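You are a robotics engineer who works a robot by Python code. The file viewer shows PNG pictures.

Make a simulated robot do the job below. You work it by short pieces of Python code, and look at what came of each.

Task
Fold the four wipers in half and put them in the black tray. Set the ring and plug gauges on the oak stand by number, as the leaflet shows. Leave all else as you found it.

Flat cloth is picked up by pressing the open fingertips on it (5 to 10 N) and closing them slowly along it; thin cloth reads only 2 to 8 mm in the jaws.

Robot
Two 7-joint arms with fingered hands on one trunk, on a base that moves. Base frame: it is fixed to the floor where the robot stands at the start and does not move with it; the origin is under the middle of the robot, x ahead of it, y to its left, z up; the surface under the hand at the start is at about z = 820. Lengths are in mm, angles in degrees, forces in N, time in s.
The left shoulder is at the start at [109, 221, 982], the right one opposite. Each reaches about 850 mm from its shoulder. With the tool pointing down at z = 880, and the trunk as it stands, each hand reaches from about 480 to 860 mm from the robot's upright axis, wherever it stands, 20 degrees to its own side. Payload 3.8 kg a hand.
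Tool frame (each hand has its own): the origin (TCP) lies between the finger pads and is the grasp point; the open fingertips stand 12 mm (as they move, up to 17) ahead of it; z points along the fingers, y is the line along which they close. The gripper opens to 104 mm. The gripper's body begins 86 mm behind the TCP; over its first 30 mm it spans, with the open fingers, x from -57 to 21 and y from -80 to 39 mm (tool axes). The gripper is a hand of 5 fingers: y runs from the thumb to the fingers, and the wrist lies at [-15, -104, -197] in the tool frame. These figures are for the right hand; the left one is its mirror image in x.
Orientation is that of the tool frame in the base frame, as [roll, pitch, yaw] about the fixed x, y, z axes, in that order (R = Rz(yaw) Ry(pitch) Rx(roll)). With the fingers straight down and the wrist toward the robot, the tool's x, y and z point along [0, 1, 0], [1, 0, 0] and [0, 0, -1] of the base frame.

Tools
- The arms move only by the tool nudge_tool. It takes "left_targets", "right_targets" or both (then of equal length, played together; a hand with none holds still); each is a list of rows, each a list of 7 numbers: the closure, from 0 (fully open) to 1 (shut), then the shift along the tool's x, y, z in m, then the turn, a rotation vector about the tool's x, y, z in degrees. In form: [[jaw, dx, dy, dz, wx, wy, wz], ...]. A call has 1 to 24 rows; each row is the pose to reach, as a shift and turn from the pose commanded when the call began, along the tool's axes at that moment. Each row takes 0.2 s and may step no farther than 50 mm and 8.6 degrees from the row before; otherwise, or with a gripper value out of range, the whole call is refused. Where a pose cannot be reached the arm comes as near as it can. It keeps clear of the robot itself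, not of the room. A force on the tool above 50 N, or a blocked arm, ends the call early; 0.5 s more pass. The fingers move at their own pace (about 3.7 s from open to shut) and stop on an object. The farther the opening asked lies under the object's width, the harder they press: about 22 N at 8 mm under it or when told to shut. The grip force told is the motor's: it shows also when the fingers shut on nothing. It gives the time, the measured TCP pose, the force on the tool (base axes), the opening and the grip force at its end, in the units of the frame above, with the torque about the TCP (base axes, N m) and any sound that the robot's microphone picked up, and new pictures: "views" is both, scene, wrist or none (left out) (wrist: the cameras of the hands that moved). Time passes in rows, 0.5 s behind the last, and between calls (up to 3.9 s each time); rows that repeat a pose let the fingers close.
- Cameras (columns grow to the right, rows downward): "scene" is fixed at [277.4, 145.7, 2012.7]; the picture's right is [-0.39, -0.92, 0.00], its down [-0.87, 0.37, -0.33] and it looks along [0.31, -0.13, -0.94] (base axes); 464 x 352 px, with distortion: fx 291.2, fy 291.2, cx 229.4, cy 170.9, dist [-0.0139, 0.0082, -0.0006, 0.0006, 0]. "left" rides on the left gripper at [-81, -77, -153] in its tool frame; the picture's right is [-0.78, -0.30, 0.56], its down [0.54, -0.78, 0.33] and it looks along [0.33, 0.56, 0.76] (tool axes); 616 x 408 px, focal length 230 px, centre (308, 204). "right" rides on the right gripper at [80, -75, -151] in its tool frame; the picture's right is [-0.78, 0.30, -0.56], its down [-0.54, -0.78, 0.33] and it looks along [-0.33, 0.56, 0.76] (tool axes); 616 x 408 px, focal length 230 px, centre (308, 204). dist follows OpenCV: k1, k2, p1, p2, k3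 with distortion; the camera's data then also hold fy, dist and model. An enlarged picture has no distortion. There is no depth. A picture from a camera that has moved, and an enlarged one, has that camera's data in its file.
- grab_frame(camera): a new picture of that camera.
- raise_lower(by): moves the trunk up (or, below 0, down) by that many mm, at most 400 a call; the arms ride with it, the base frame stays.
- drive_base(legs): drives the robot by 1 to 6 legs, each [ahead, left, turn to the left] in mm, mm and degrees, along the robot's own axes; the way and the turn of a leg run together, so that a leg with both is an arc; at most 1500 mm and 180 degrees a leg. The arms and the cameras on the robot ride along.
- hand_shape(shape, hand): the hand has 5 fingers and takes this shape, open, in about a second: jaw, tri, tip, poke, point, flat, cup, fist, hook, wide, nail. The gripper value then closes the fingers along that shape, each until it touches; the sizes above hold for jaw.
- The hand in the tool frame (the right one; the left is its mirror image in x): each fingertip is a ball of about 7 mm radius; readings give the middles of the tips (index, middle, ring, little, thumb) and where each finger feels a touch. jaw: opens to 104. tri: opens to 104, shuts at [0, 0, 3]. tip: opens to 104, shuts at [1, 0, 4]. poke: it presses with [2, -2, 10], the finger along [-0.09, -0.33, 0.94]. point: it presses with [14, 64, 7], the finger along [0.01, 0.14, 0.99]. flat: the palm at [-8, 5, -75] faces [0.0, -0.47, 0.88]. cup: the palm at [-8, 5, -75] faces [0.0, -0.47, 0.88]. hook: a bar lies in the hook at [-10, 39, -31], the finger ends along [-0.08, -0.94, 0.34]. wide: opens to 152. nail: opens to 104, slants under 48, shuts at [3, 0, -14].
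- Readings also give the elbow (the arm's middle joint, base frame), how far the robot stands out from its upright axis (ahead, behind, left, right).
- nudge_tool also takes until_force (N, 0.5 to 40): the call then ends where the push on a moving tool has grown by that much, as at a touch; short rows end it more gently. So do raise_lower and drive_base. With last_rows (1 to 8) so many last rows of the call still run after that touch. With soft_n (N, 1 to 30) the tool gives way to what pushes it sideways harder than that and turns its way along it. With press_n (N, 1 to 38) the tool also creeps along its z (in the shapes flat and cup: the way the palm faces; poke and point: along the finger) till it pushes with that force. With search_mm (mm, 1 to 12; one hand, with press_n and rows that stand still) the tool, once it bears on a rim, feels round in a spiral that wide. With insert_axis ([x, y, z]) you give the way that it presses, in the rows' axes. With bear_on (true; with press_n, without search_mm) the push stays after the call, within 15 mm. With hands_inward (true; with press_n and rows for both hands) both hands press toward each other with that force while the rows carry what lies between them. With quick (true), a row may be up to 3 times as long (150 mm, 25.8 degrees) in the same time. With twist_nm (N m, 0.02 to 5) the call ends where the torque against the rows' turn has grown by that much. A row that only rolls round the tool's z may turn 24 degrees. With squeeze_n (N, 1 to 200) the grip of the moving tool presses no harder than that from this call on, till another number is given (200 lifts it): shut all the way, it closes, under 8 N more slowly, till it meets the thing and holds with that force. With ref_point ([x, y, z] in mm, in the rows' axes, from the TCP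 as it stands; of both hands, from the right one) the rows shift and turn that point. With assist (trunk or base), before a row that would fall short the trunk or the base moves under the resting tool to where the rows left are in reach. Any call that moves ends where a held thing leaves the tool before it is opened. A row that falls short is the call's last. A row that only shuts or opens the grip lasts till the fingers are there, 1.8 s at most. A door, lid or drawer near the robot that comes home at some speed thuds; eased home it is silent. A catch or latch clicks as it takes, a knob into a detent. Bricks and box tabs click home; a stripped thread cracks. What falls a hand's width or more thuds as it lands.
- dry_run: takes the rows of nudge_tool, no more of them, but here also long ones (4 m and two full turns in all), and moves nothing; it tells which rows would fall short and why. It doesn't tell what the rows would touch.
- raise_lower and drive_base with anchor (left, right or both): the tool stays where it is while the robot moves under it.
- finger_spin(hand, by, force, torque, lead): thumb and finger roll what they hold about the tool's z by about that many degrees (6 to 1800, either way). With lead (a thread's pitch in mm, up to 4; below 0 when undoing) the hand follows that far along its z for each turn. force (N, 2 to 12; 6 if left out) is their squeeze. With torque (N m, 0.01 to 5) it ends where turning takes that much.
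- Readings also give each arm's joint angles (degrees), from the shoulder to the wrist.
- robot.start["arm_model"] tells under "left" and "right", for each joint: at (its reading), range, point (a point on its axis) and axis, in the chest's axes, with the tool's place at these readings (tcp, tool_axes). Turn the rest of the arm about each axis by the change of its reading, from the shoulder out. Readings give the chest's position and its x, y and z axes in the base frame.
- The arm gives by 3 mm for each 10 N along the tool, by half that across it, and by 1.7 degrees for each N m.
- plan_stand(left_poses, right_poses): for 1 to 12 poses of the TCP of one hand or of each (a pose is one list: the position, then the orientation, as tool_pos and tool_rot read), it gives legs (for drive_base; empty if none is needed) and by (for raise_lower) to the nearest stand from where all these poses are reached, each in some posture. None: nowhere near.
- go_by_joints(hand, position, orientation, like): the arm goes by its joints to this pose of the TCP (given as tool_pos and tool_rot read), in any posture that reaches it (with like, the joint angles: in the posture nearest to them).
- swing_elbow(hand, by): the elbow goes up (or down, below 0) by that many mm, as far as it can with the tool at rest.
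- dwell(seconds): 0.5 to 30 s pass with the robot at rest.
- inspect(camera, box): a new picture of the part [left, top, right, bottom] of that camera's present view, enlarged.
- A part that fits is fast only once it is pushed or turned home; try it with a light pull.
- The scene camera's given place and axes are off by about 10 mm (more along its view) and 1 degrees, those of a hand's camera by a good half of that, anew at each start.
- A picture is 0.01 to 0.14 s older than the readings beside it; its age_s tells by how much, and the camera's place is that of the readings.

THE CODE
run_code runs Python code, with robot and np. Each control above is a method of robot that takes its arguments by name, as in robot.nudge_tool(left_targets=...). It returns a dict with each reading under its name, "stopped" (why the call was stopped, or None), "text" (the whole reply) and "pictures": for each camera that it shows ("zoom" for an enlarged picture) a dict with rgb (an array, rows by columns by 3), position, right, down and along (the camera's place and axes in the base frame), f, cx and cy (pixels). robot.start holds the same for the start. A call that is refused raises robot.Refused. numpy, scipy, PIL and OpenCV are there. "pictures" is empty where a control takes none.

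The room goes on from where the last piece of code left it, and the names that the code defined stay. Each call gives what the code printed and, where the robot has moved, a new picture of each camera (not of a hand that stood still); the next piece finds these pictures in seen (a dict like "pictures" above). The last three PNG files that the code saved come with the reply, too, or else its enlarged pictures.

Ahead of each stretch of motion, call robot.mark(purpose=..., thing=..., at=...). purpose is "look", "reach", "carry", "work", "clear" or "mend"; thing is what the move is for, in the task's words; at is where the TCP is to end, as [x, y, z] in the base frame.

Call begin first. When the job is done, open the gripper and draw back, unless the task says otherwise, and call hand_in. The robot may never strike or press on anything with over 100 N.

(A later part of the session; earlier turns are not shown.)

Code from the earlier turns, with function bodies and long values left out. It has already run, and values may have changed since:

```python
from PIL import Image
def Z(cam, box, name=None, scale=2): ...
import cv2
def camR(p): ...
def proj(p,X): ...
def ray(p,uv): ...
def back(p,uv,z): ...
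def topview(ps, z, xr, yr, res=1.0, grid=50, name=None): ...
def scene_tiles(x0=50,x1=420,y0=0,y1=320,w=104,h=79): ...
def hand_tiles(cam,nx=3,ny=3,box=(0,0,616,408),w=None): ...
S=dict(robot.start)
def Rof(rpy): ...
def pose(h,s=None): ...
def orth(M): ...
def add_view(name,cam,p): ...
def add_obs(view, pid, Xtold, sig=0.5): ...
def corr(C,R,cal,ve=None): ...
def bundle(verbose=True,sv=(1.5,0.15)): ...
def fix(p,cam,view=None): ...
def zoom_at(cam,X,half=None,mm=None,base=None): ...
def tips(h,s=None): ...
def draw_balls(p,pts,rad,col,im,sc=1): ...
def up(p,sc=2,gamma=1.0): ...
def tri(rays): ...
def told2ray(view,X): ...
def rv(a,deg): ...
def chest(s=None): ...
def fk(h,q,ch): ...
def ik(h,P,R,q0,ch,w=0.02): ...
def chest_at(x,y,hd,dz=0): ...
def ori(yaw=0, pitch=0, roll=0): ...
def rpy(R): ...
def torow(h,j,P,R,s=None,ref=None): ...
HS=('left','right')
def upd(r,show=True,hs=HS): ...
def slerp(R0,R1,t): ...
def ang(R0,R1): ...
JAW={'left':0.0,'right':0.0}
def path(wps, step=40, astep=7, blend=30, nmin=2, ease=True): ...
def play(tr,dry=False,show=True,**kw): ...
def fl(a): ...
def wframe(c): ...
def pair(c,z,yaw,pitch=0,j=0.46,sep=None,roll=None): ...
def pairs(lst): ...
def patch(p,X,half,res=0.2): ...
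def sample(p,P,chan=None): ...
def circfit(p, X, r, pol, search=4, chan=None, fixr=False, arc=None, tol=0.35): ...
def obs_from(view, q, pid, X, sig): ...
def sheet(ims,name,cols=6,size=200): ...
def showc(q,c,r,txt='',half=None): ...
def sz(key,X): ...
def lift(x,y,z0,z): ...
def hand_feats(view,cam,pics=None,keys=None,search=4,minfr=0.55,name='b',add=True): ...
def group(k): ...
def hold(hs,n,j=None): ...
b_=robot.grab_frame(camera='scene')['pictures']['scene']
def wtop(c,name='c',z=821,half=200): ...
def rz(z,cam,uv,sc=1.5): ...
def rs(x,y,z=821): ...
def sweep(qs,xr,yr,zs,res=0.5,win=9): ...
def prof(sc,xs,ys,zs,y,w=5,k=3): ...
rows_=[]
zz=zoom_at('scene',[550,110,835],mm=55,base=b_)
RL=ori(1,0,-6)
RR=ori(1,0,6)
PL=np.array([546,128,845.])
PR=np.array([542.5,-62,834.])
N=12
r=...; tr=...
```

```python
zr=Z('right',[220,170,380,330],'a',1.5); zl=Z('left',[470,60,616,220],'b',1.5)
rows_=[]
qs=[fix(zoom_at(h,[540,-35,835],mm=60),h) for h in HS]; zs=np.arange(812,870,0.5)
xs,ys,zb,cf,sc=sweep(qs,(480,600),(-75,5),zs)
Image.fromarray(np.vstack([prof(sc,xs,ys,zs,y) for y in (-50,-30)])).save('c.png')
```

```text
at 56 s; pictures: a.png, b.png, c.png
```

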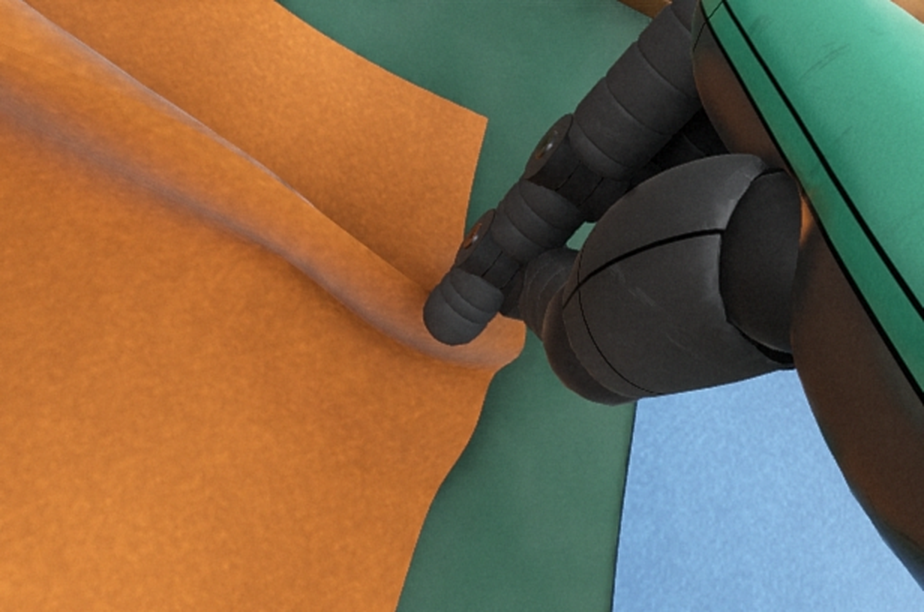

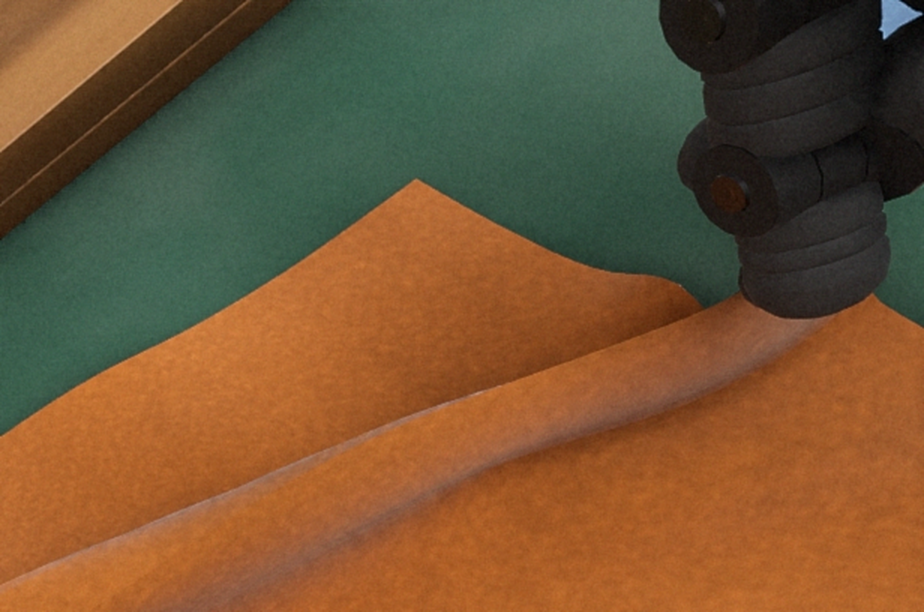

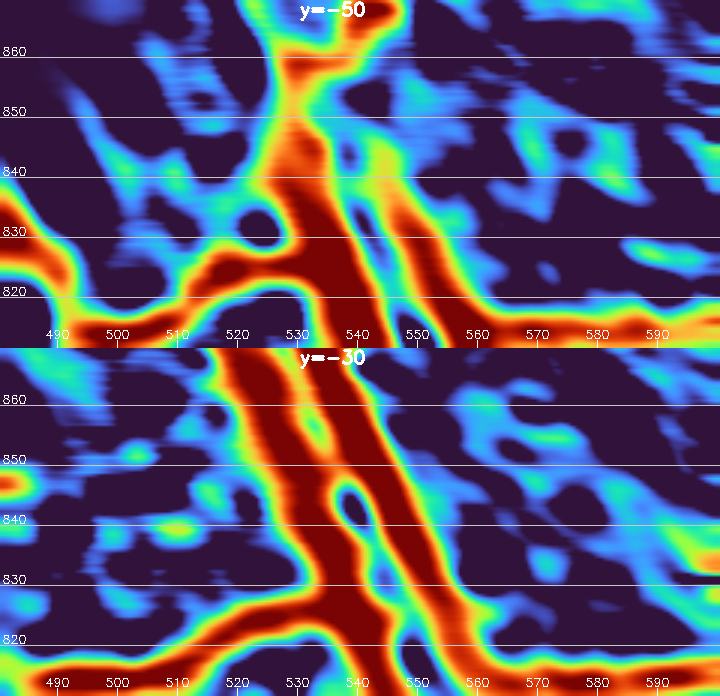

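```python
robot.mark(purpose='mend',thing='orange wiper',at=[540,-56,839])
r=upd(robot.hand_shape(shape='tri',hand='right'),True,['right']); JAW['right']=0
print(S['right_fingertips'])
p,R0=pose('right'); P=np.array([540,-56,839.]); tr={'right':[]}
for i in range(1,13):
    t=i/12; s=t**2.5
    tr['right'].append((min(0.6,0.06*i),p+(P-p)*[t,t,s],RR))
r=play(tr)
print(S['right_fingertips'],tips('right')[[0,1,4]])
zr=Z('right',[220,150,380,330],'a',1.5); zl=Z('left',[470,40,616,220],'b',1.5)
```

```text
t 56.9 stopped: None base [1.1, 1.2, 0.1] chest z 995.6
  right [542.4, -62.2, 861.7] [-179.9, -6.1, 91.0] F [0.3, 0.5, 0.3] w 99.1 g 0.1 q [121, 46, -88, 121, 67, -80, 79]
[[8.4, 55.7, 3.9], [-9.4, 49.8, 3.2], [-24.6, -6.7, -57.0], [-37.3, -8.2, -65.2], [-0.3, -57.8, 1.9]]
t 61.0 stopped: None base [1.1, 1.2, 0.1] chest z 995.6
  right [539.8, -56.1, 839.1] [-179.9, -6.1, 91.0] F [0.2, 0.6, 0.2] w 41.9 g 0.0 q [119, 45, -89, 122, 64, -79, 81]
   right joints allow a turn about the tool's z of [130.0, -220.0]
[[8.4, 28.4, 3.7], [-9.0, 29.0, 3.7], [-25.6, -7.1, -55.9], [-36.4, -7.5, -62.3], [0.0, -28.9, 2.5]] [[568.  -46.9 836.3]
 [568.9 -64.1 834.4]
 [510.9 -56.3 836.7]]
at 61 s; pictures: scene, right, a.png, b.png
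```

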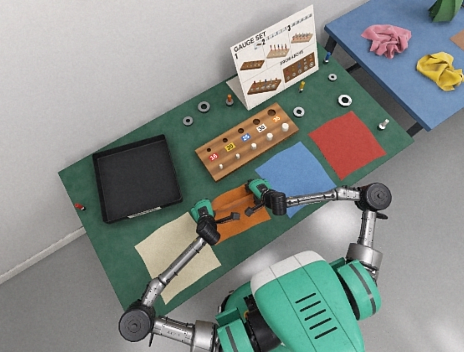

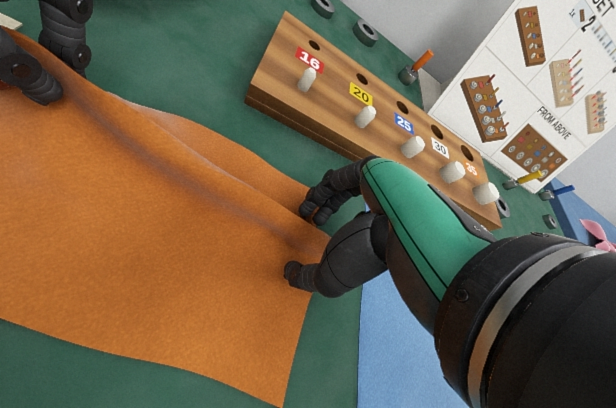

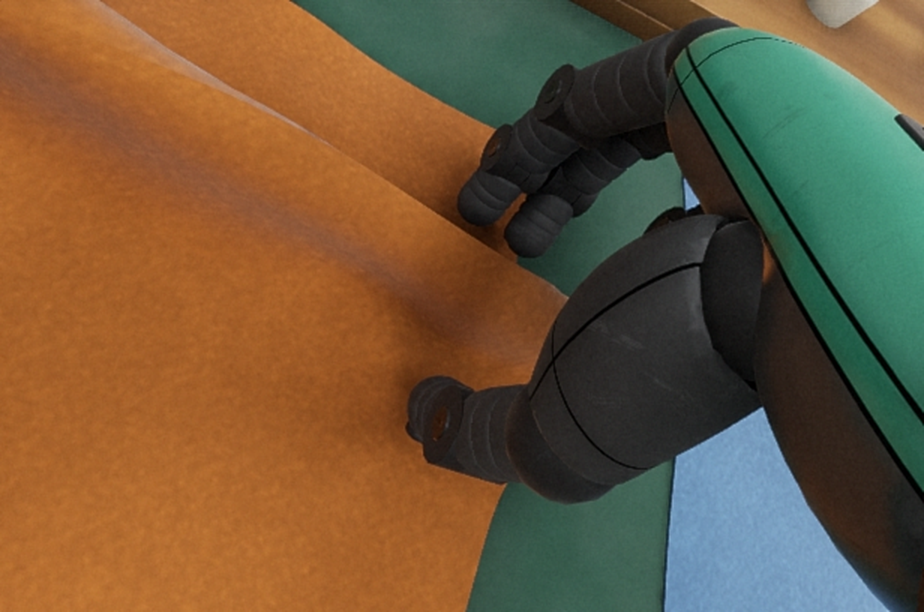

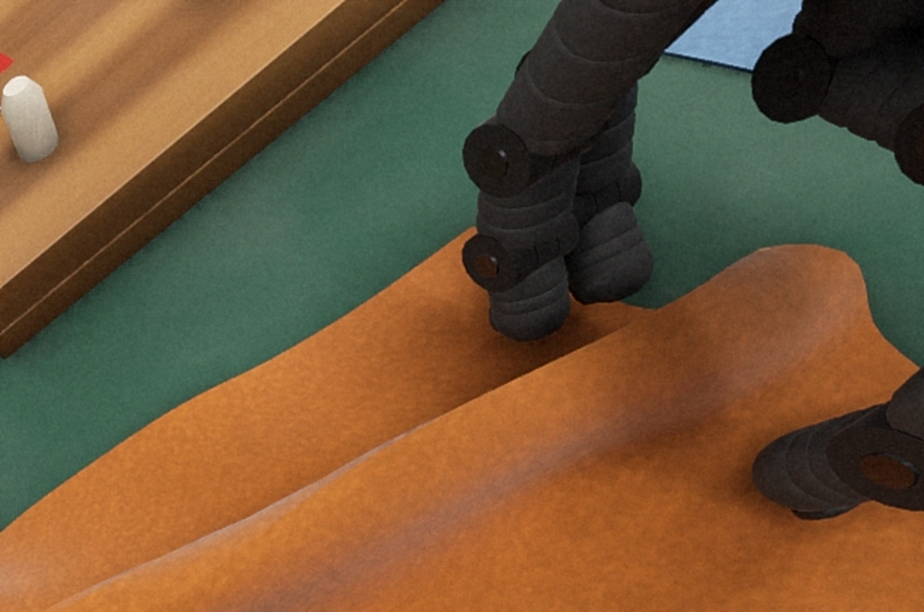

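```python
qs=[fix(zoom_at(h,[485,100,835],mm=85),h) for h in HS]; zs=np.arange(805,880,0.5)
xs,ys,zb,cf,sc=sweep(qs,(415,570),(70,135),zs)
Image.fromarray(np.vstack([prof(sc,xs,ys,zs,y) for y in (112,90)])).save('a.png')
zr=Z('right',[0,0,200,150],'b',1.5)
_=wtop([520,25])
```

```text
at 61 s; pictures: a.png, b.png, c.png
```

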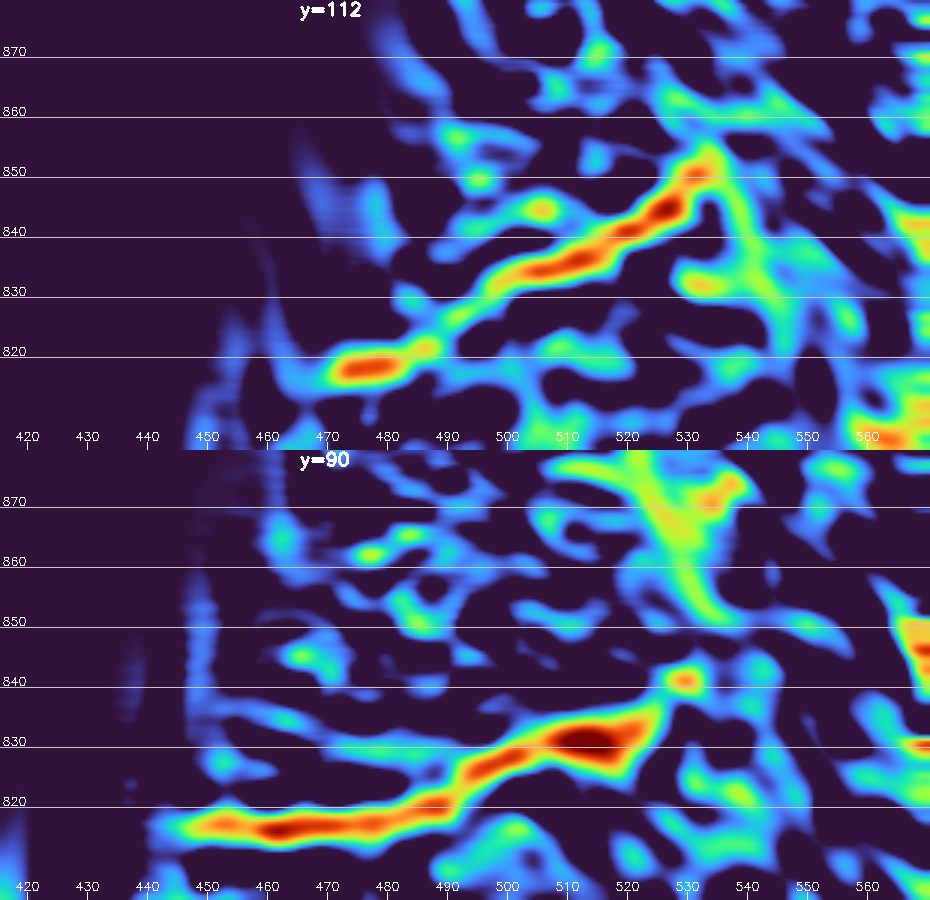

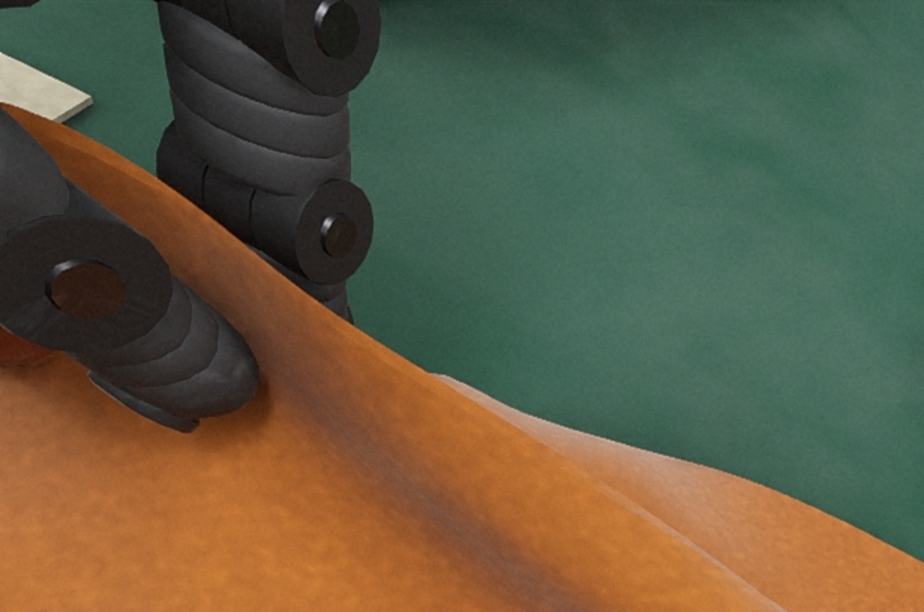

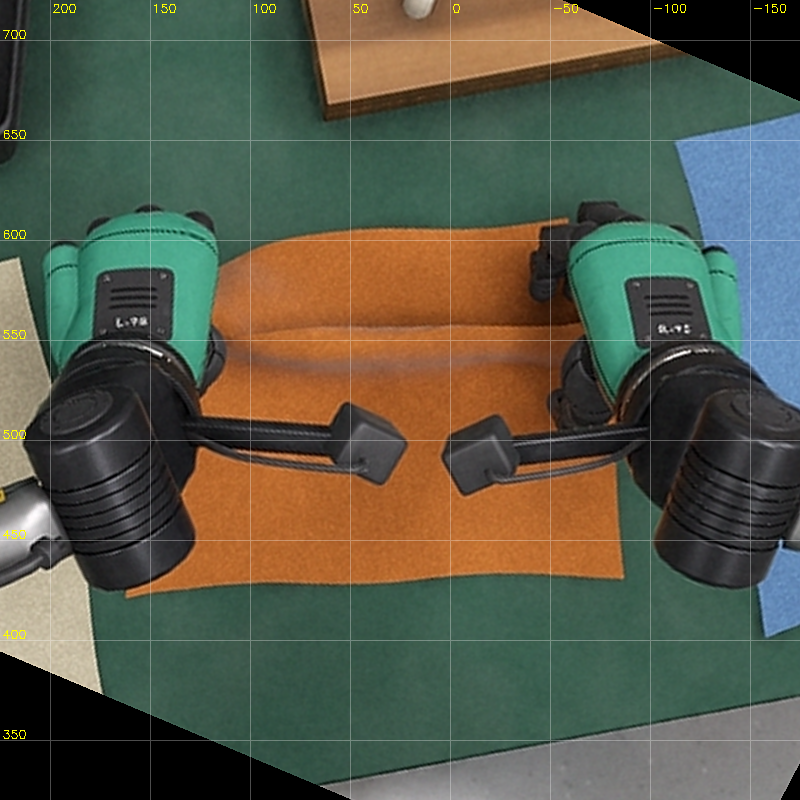

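```python
robot.mark(purpose='mend',thing='orange wiper',at=[543,128,872])
r=upd(robot.hand_shape(shape='tri',hand='left'),True,['left']); JAW['left']=0
_=wtop([520,25])
zr=Z('right',[0,0,300,200],'b',1.5)
_=topview([fix(p,'left') for p in hand_tiles('left',2,2)],821,(400,700),(-150,230),0.5,50,'a')
```

```text
t 61.9 stopped: None base [1.1, 1.2, 0.1] chest z 995.6
  left [543.1, 127.8, 871.2] [179.9, 6.0, 91.1] F [0.0, 0.2, 0.1] w 93.4 g 0.0 q [126, 57, -91, 124, 70, -77, 73]
at 62 s; pictures: scene, left, c.png, b.png, a.png
```

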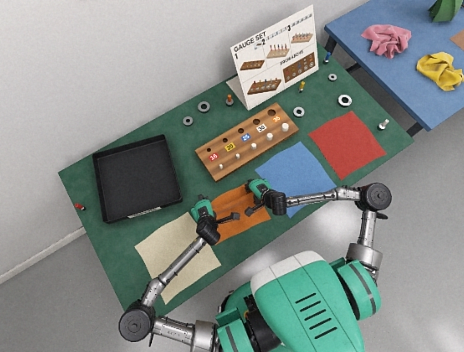

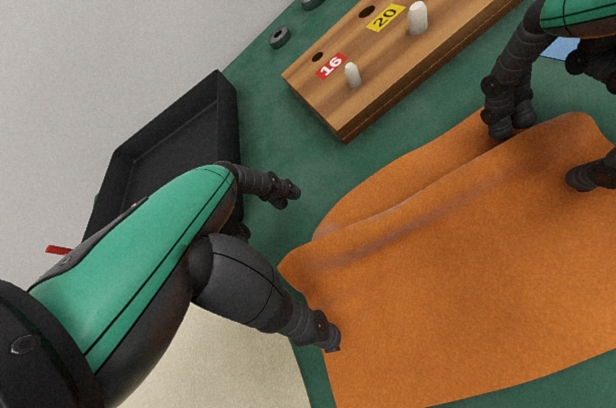

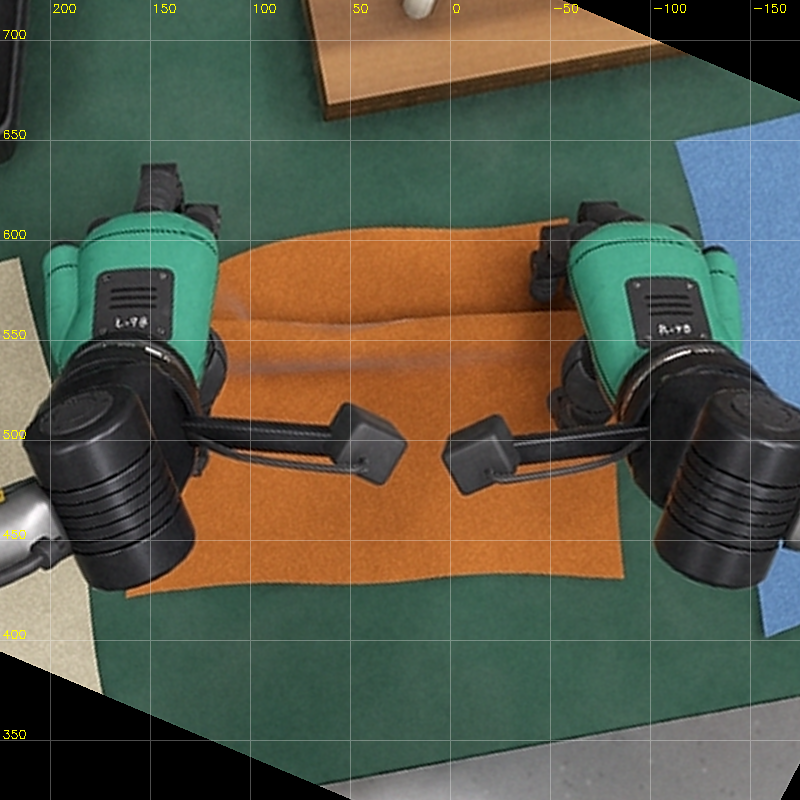

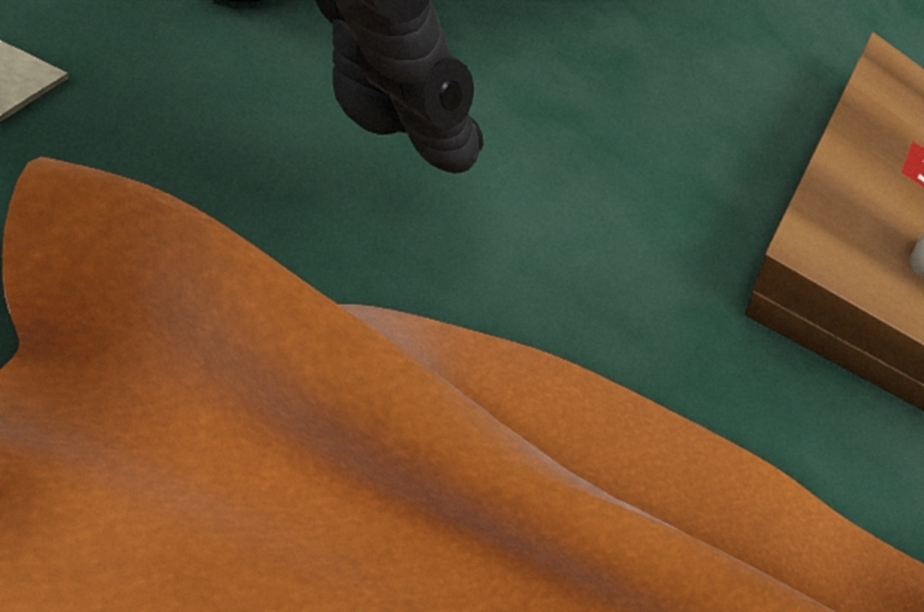

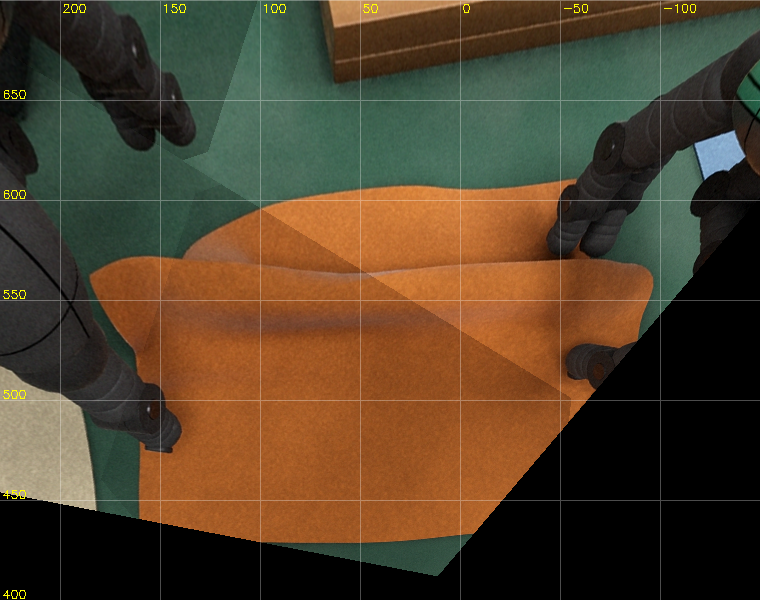

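```python
robot.mark(purpose='mend',thing='orange wiper',at=[570,32,843])
RLd=ori(-12,-12,-6); RRd=ori(12,-12,6)
mL=np.array([9,58,3.5]); mR=np.array([-9,58,3.5])
PL=np.array([578,110,832.])-RLd@mL; PR=np.array([585,-50,832.])-RRd@mR
print(PL,PR)
def camgap(PL,RL,PR,RR):
    a=PL+RL@[-83,-86,-162]; b=PR+RR@[83,-86,-162]; return np.linalg.norm(a-b)-40
tr=path({'left':[(0,PL+[4,0,22],RLd),(0,PL,RLd)],'right':[(0,PR+[2,0,12],RRd),(0,PR,RRd)]},step=10,astep=3,blend=8)
print([round(camgap(a[1],a[2],b[1],b[2])) for a,b in zip(tr['left'],tr['right'])])
print([(b[1]+b[2]@[0,-58,2]).round() for b in tr['right']])
r=play(tr)
for h in HS: print(tips(h)[[0,1,4]])
```

```text
[521.6 113.2 848.4] [528.6 -53.2 848.4]
[22, 21, 21, 21, 20, 20, 20, 19, 19, 19, 19]
[array([481., -57., 839.]), array([480., -58., 843.]), array([479., -60., 848.]), array([478., -61., 853.]), array([477., -62., 858.]), array([476., -63., 863.]), array([475., -64., 867.]), array([474., -65., 868.]), array([474., -65., 864.]), array([473., -65., 860.]), array([473., -65., 858.])]
t 65.0 stopped: None base [1.1, 1.2, 0.1] chest z 996.1
  left [521.8, 113.5, 848.3] [-167.8, 5.9, 79.5] F [-0.3, 0.0, 0.4] w 102.3 g 0.0 q [122, 54, -89, 118, 84, -77, 56]
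  right [528.8, -52.6, 848.1] [-168.0, -5.8, 100.9] F [0.2, 0.6, 0.5] w 96.9 g 0.1 q [120, 43, -87, 113, 81, -79, 62]
   left joints allow a turn about the tool's z of [170.0, -150.0]
   right joints allow a turn about the tool's z of [140.0, -150.0]
[[576.3  93.8 833.8]
 [579.2 109.7 831.6]
 [463.9 125.  859.4]]
[[578.5 -31.9 833.9]
 [586.3 -48.8 831.1]
 [471.9 -64.9 859.8]]
at 65 s; pictures: scene, right, left
```

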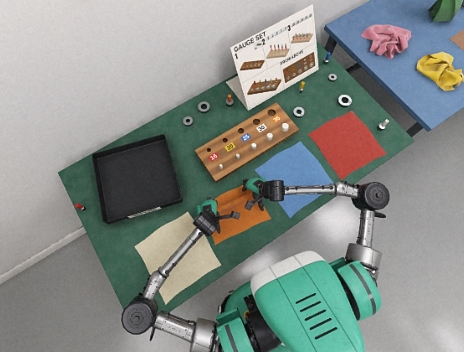

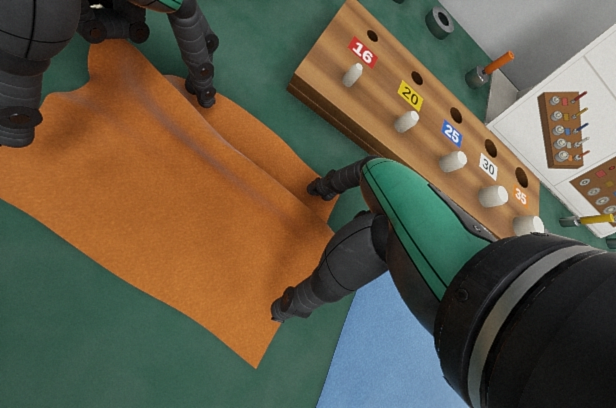

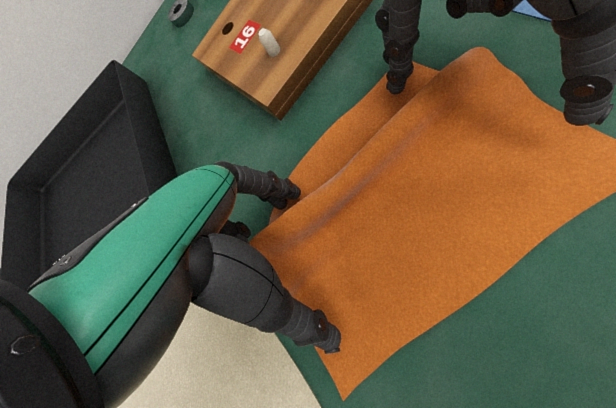

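```python
args={}
for h,d in (('left',np.array([52,2,0.])),('right',np.array([38,-2,0.]))):
    p,R=pose(h); p=p-[0,0,3]
    args[h+'_targets']=[torow(h,0,p+d*t,R) for t in (0,0,0,0,0.06,0.18,0.34,0.5,0.66,0.82,0.94,1.0)]
r=upd(robot.nudge_tool(**args,press_n=3))
for h in HS: print(tips(h)[[0,1,4]])
_=wtop([540,25])
_=topview([fix(p,'left') for p in hand_tiles('left',2,2)],821,(400,700),(-150,230),0.5,50,'a')
_=topview([fix(p,'right') for p in hand_tiles('right',2,2)],821,(400,700),(-150,230),0.5,50,'b')
```

```text
t 70.1 stopped: None base [1.1, 1.2, 0.1] chest z 996.2
  left [570.1, 114.4, 845.1] [-168.5, 5.9, 79.3] F [-4.7, 0.6, 6.9] w 102.3 g 0.1 q [120, 49, -89, 107, 83, -75, 50]
  right [563.7, -54.1, 844.3] [-168.6, -5.8, 101.0] F [-3.4, 0.3, 5.3] w 96.9 g 0.1 q [118, 40, -87, 105, 80, -77, 57]
   left_touch [None, [13.3, 63.7, 12.6], None, None, None]
   left joints allow a turn about the tool's z of [130.0, -130.0]
   right joints allow a turn about the tool's z of [120.0, -130.0]
[[624.8  94.5 831.2]
 [628.3 110.1 829.2]
 [512.1 126.  855.5]]
[[613.5 -33.4 830.7]
 [624.2 -49.7 827.9]
 [506.7 -66.4 855.4]]
at 73 s; pictures: scene, right, left, c.png, a.png, b.png
```

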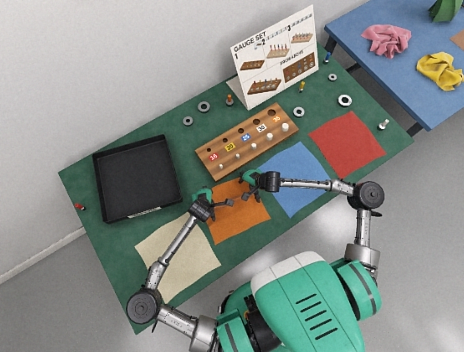

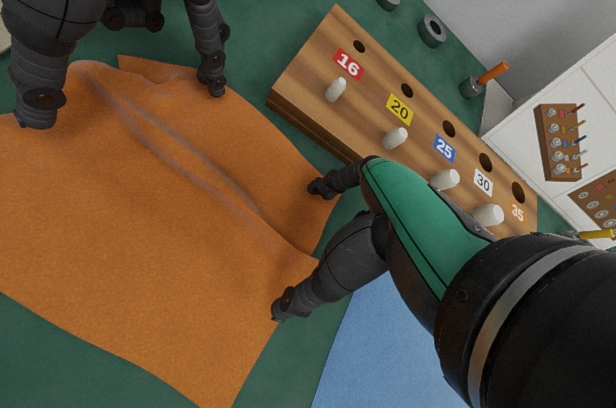

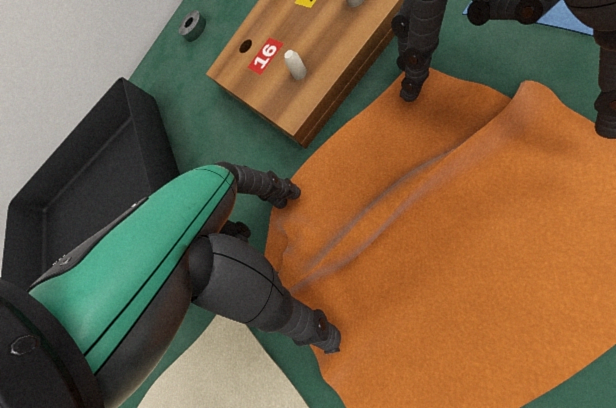

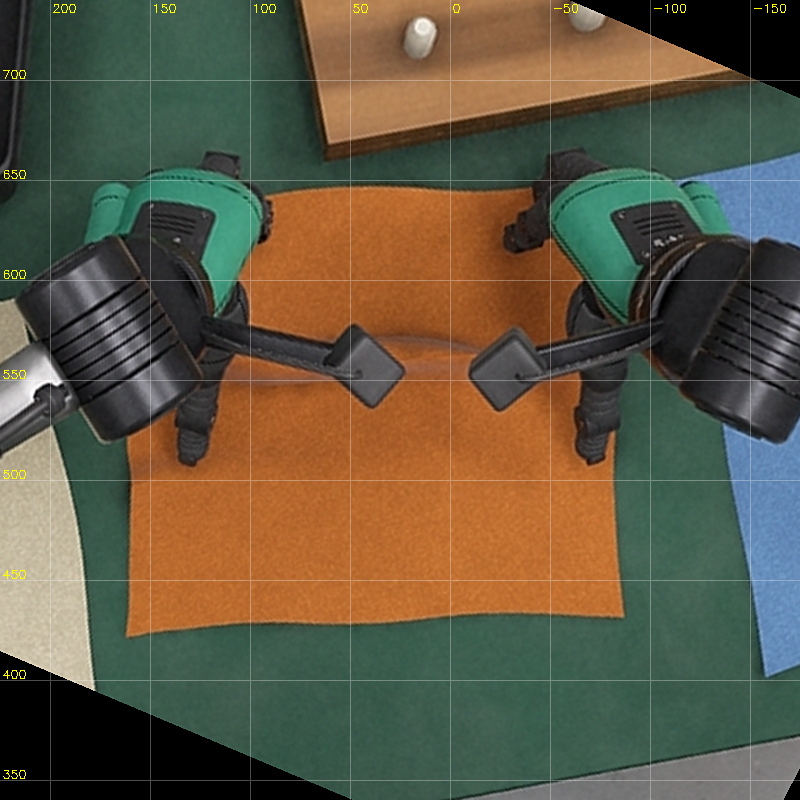

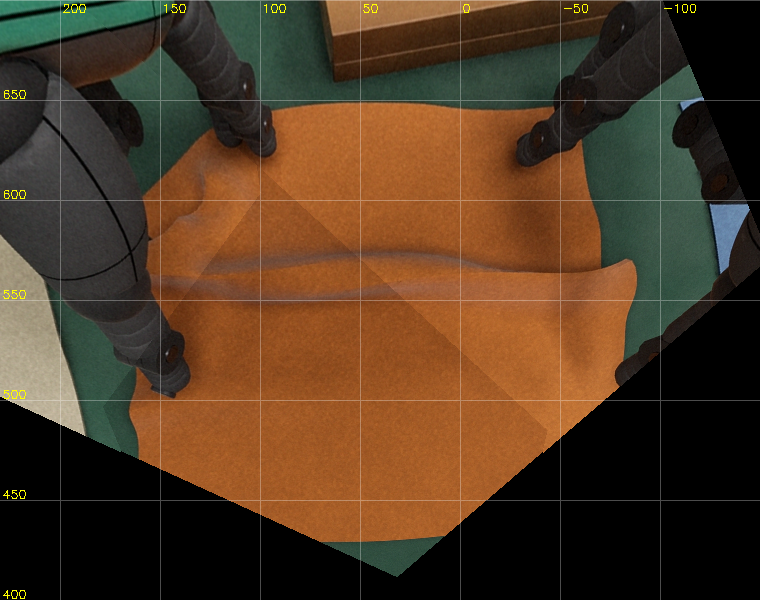

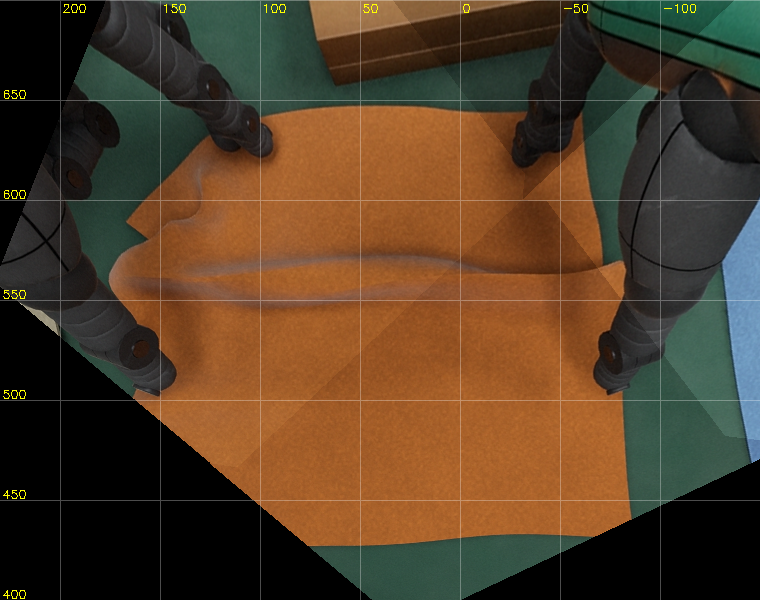

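```python
robot.mark(purpose='reach',thing='orange wiper',at=[535,35,832])
RL=ori(2.3-4,2.5,-6); RR=ori(2.3+4,2.5,6)
PL=np.array([532,123,840.]); PR=np.array([539,-53,840.])
tr={}
for h,P,R in (('left',PL,RL),('right',PR,RR)):
    p,R0=pose(h); tr[h]=[(0,p+[0,0,6],R0)]
    for i in range(1,11):
        t=i/10; s=3*t*t-2*t**3
        Q=p+(P-p)*s; Q[2]+=12*(1-t)*min(1,t*5+.3)+8*np.sin(np.pi*t)
        tr[h].append((min(0.5,0.058*i),Q,slerp(R0,R,s)))
print([round(camgap(a[1],a[2],b[1],b[2])) for a,b in zip(tr['left'],tr['right'])])
r=play(tr)
for h in HS: print(tips(h)[[0,1,4]],S[h+'_moment'])
```

```text
[22, 22, 22, 22, 21, 21, 20, 20, 19, 18, 18]
t 76.4 stopped: None base [1.1, 1.2, 0.1] chest z 996.2
  left [534.4, 123.9, 836.3] [178.0, 6.0, 88.0] F [-0.1, 0.3, 0.3] w 52.4 g 11.3 q [118, 60, -90, 129, 63, -74, 74]
  right [541.2, -53.4, 837.4] [178.2, -5.6, 96.4] F [0.6, 0.3, 0.6] w 51.6 g 0.0 q [117, 46, -88, 123, 62, -76, 76]
   left joints allow a turn about the tool's z of [220.0, -140.0]
   right joints allow a turn about the tool's z of [140.0, -220.0]
[[568.  112.8 834.5]
 [566.3 131.6 832.1]
 [500.3 124.8 831.8]] [-0.04, -0.01, -0.01]
[[573.2 -42.  835.4]
 [574.8 -58.3 834. ]
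 [507.2 -56.7 833.2]] [-0.06, 0.12, 0.01]
at 77 s; pictures: scene, right, left
```

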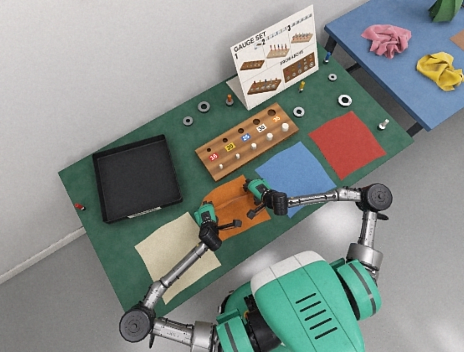

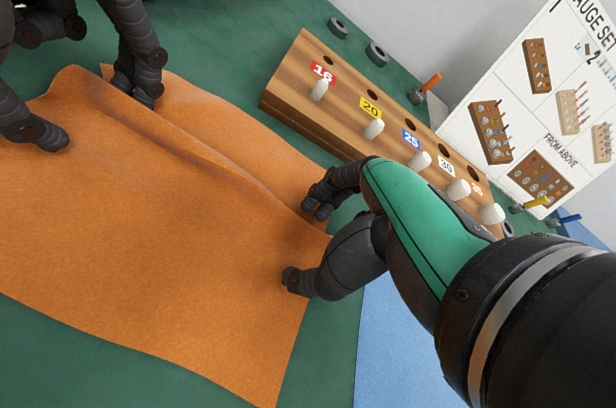

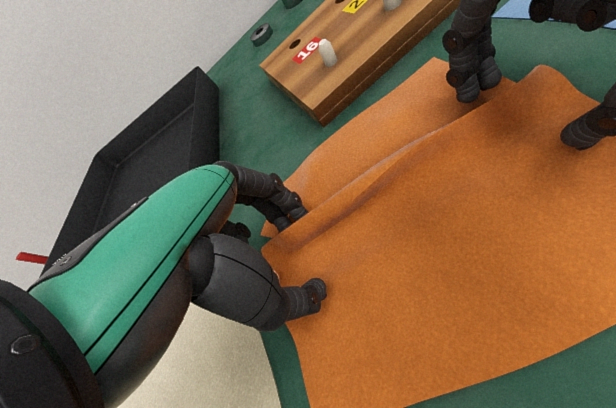

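```python
robot.mark(purpose='work',thing='orange wiper',at=[535,35,832])
args={}
for h,dz in (('left',3),('right',4.5)):
    p,R=pose(h); p=p+[-1.5,0,-dz]; args[h+'_targets']=[torow(h,0.5,p,R)]*4+[torow(h,1.0,p,R)]*3
r=upd(robot.nudge_tool(**args,press_n=6)); JAW.update(left=1.0,right=1.0)
for h in HS: print(S[h+'_fingertips'],S[h+'_moment'])
_=Z('right',[0,0,260,200],'a',1.5); _=Z('left',[400,0,616,220],'b',1.5)
_=wtop([540,25])
```

```text
t 77.6 stopped: stopped in row 1 (left hand): the held thing left the tool; the commanded pose is now the measured one base [1.1, 1.2, 0.1] chest z 996.2
  left [534.5, 123.4, 836.3] [178.0, 6.0, 88.0] F [0.1, 0.2, 0.3] w 52.1 g 0.0 q [118, 60, -90, 129, 63, -74, 74]
  right [541.8, -53.1, 836.6] [178.0, -6.1, 96.4] F [0.6, 0.5, 0.4] w 51.8 g 0.0 q [117, 46, -88, 123, 61, -75, 76]
   left joints allow a turn about the tool's z of [220.0, -140.0]
   right joints allow a turn about the tool's z of [140.0, -220.0]
   stopped in row 1 (left hand) the held thing left the tool; the commanded pose is now the measured one
[[-9.2, 33.0, 3.2], [9.2, 33.5, 3.0], [25.1, -6.6, -55.1], [36.2, -7.7, -61.9], [0.2, -34.2, 3.3]] [-0.03, 0.03, -0.01]
[[7.5, 33.0, 3.8], [-8.9, 32.7, 3.6], [-24.7, -6.5, -55.1], [-36.4, -8.2, -62.1], [0.1, -34.3, 3.2]] [-0.08, 0.1, -0.01]
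at 78 s; pictures: scene, left, a.png, b.png, c.png
```

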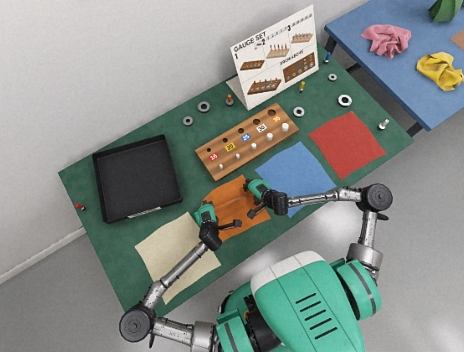

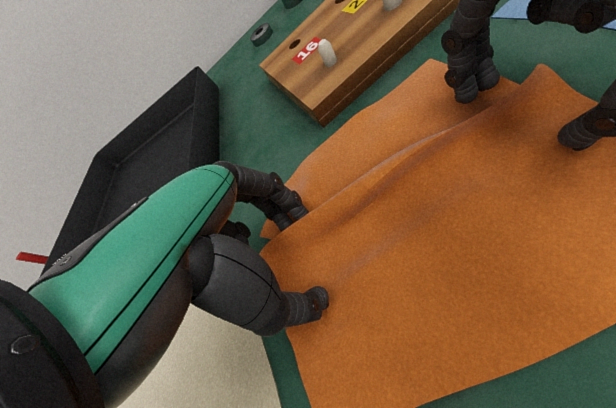

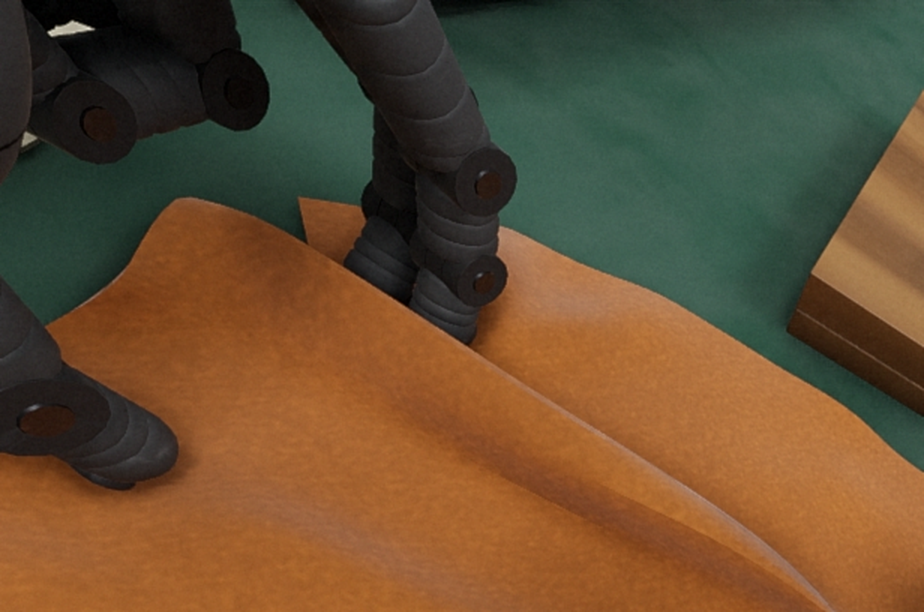

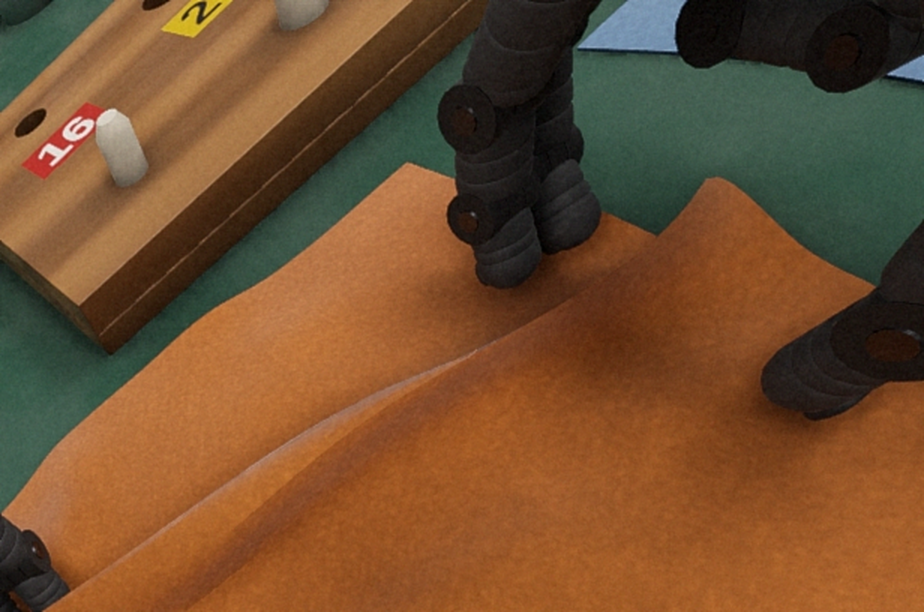

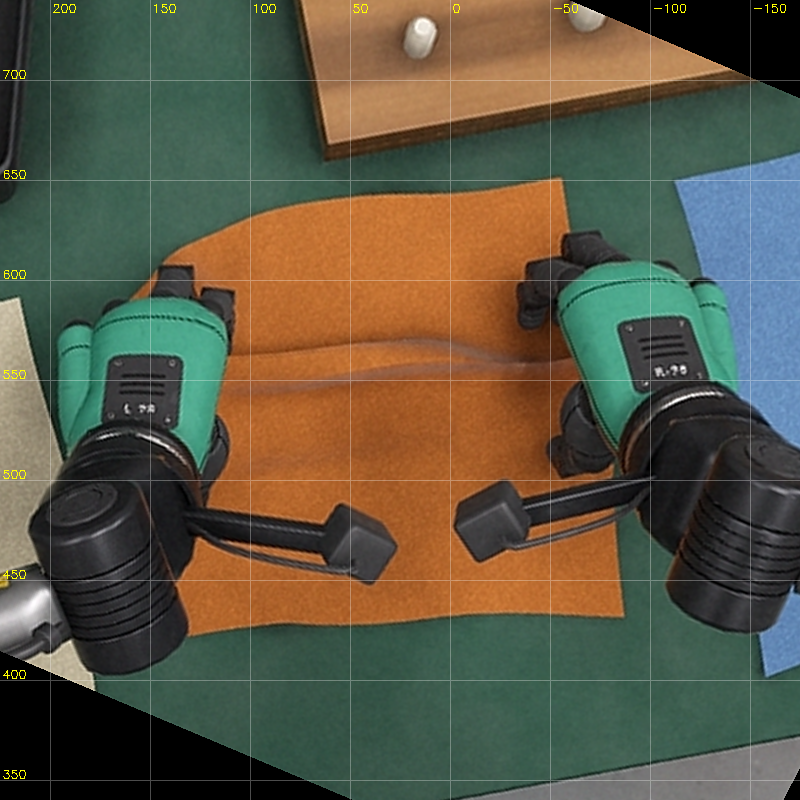

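```python
args={}
for h,d in (('left',[-5,0,-3]),('right',[-2,0,-4])):
    p,R=pose(h); p=p+d; args[h+'_targets']=[torow(h,0.5,p,R)]*4+[torow(h,1.0,p,R)]*3
r=upd(robot.nudge_tool(**args,press_n=6)); JAW.update(left=1.0,right=1.0)
for h in HS: print(S[h+'_fingertips'],S[h+'_moment'])
_=Z('right',[0,0,260,200],'a',1.5); _=Z('left',[400,0,616,220],'b',1.5)
_=wtop([540,25])
```

```text
t 82.6 stopped: None base [1.1, 1.2, 0.1] chest z 996.2
  left [529.5, 123.1, 831.7] [177.6, 5.9, 88.0] F [1.5, 0.4, 5.5] w 3.8 g 22.3 q [118, 60, -90, 130, 61, -74, 74]
  right [538.5, -53.0, 829.8] [178.0, -6.1, 96.4] F [-2.4, -1.1, 5.5] w 0.8 g 21.9 q [116, 47, -89, 123, 60, -75, 77]
   left_mean force [0.54, 0.62, 5.68]
   right_mean force [-0.64, -0.32, 5.64]
   left joints allow a turn about the tool's z of [220.0, -110.0]
   right joints allow a turn about the tool's z of [140.0, -220.0]
[[-8.2, -3.1, 1.6], [8.8, 21.8, 0.8], [25.4, -7.0, -64.1], [36.1, -7.8, -68.9], [2.1, 9.4, -3.2]] [0.03, -0.06, -0.03]
[[6.4, -3.4, 1.4], [-9.7, -5.5, -0.3], [-25.4, -4.8, -63.7], [-37.3, -5.3, -69.9], [0.0, -9.5, 0.1]] [-0.08, 0.16, 0.01]
at 83 s; pictures: scene, right, left, a.png, b.png, c.png
```

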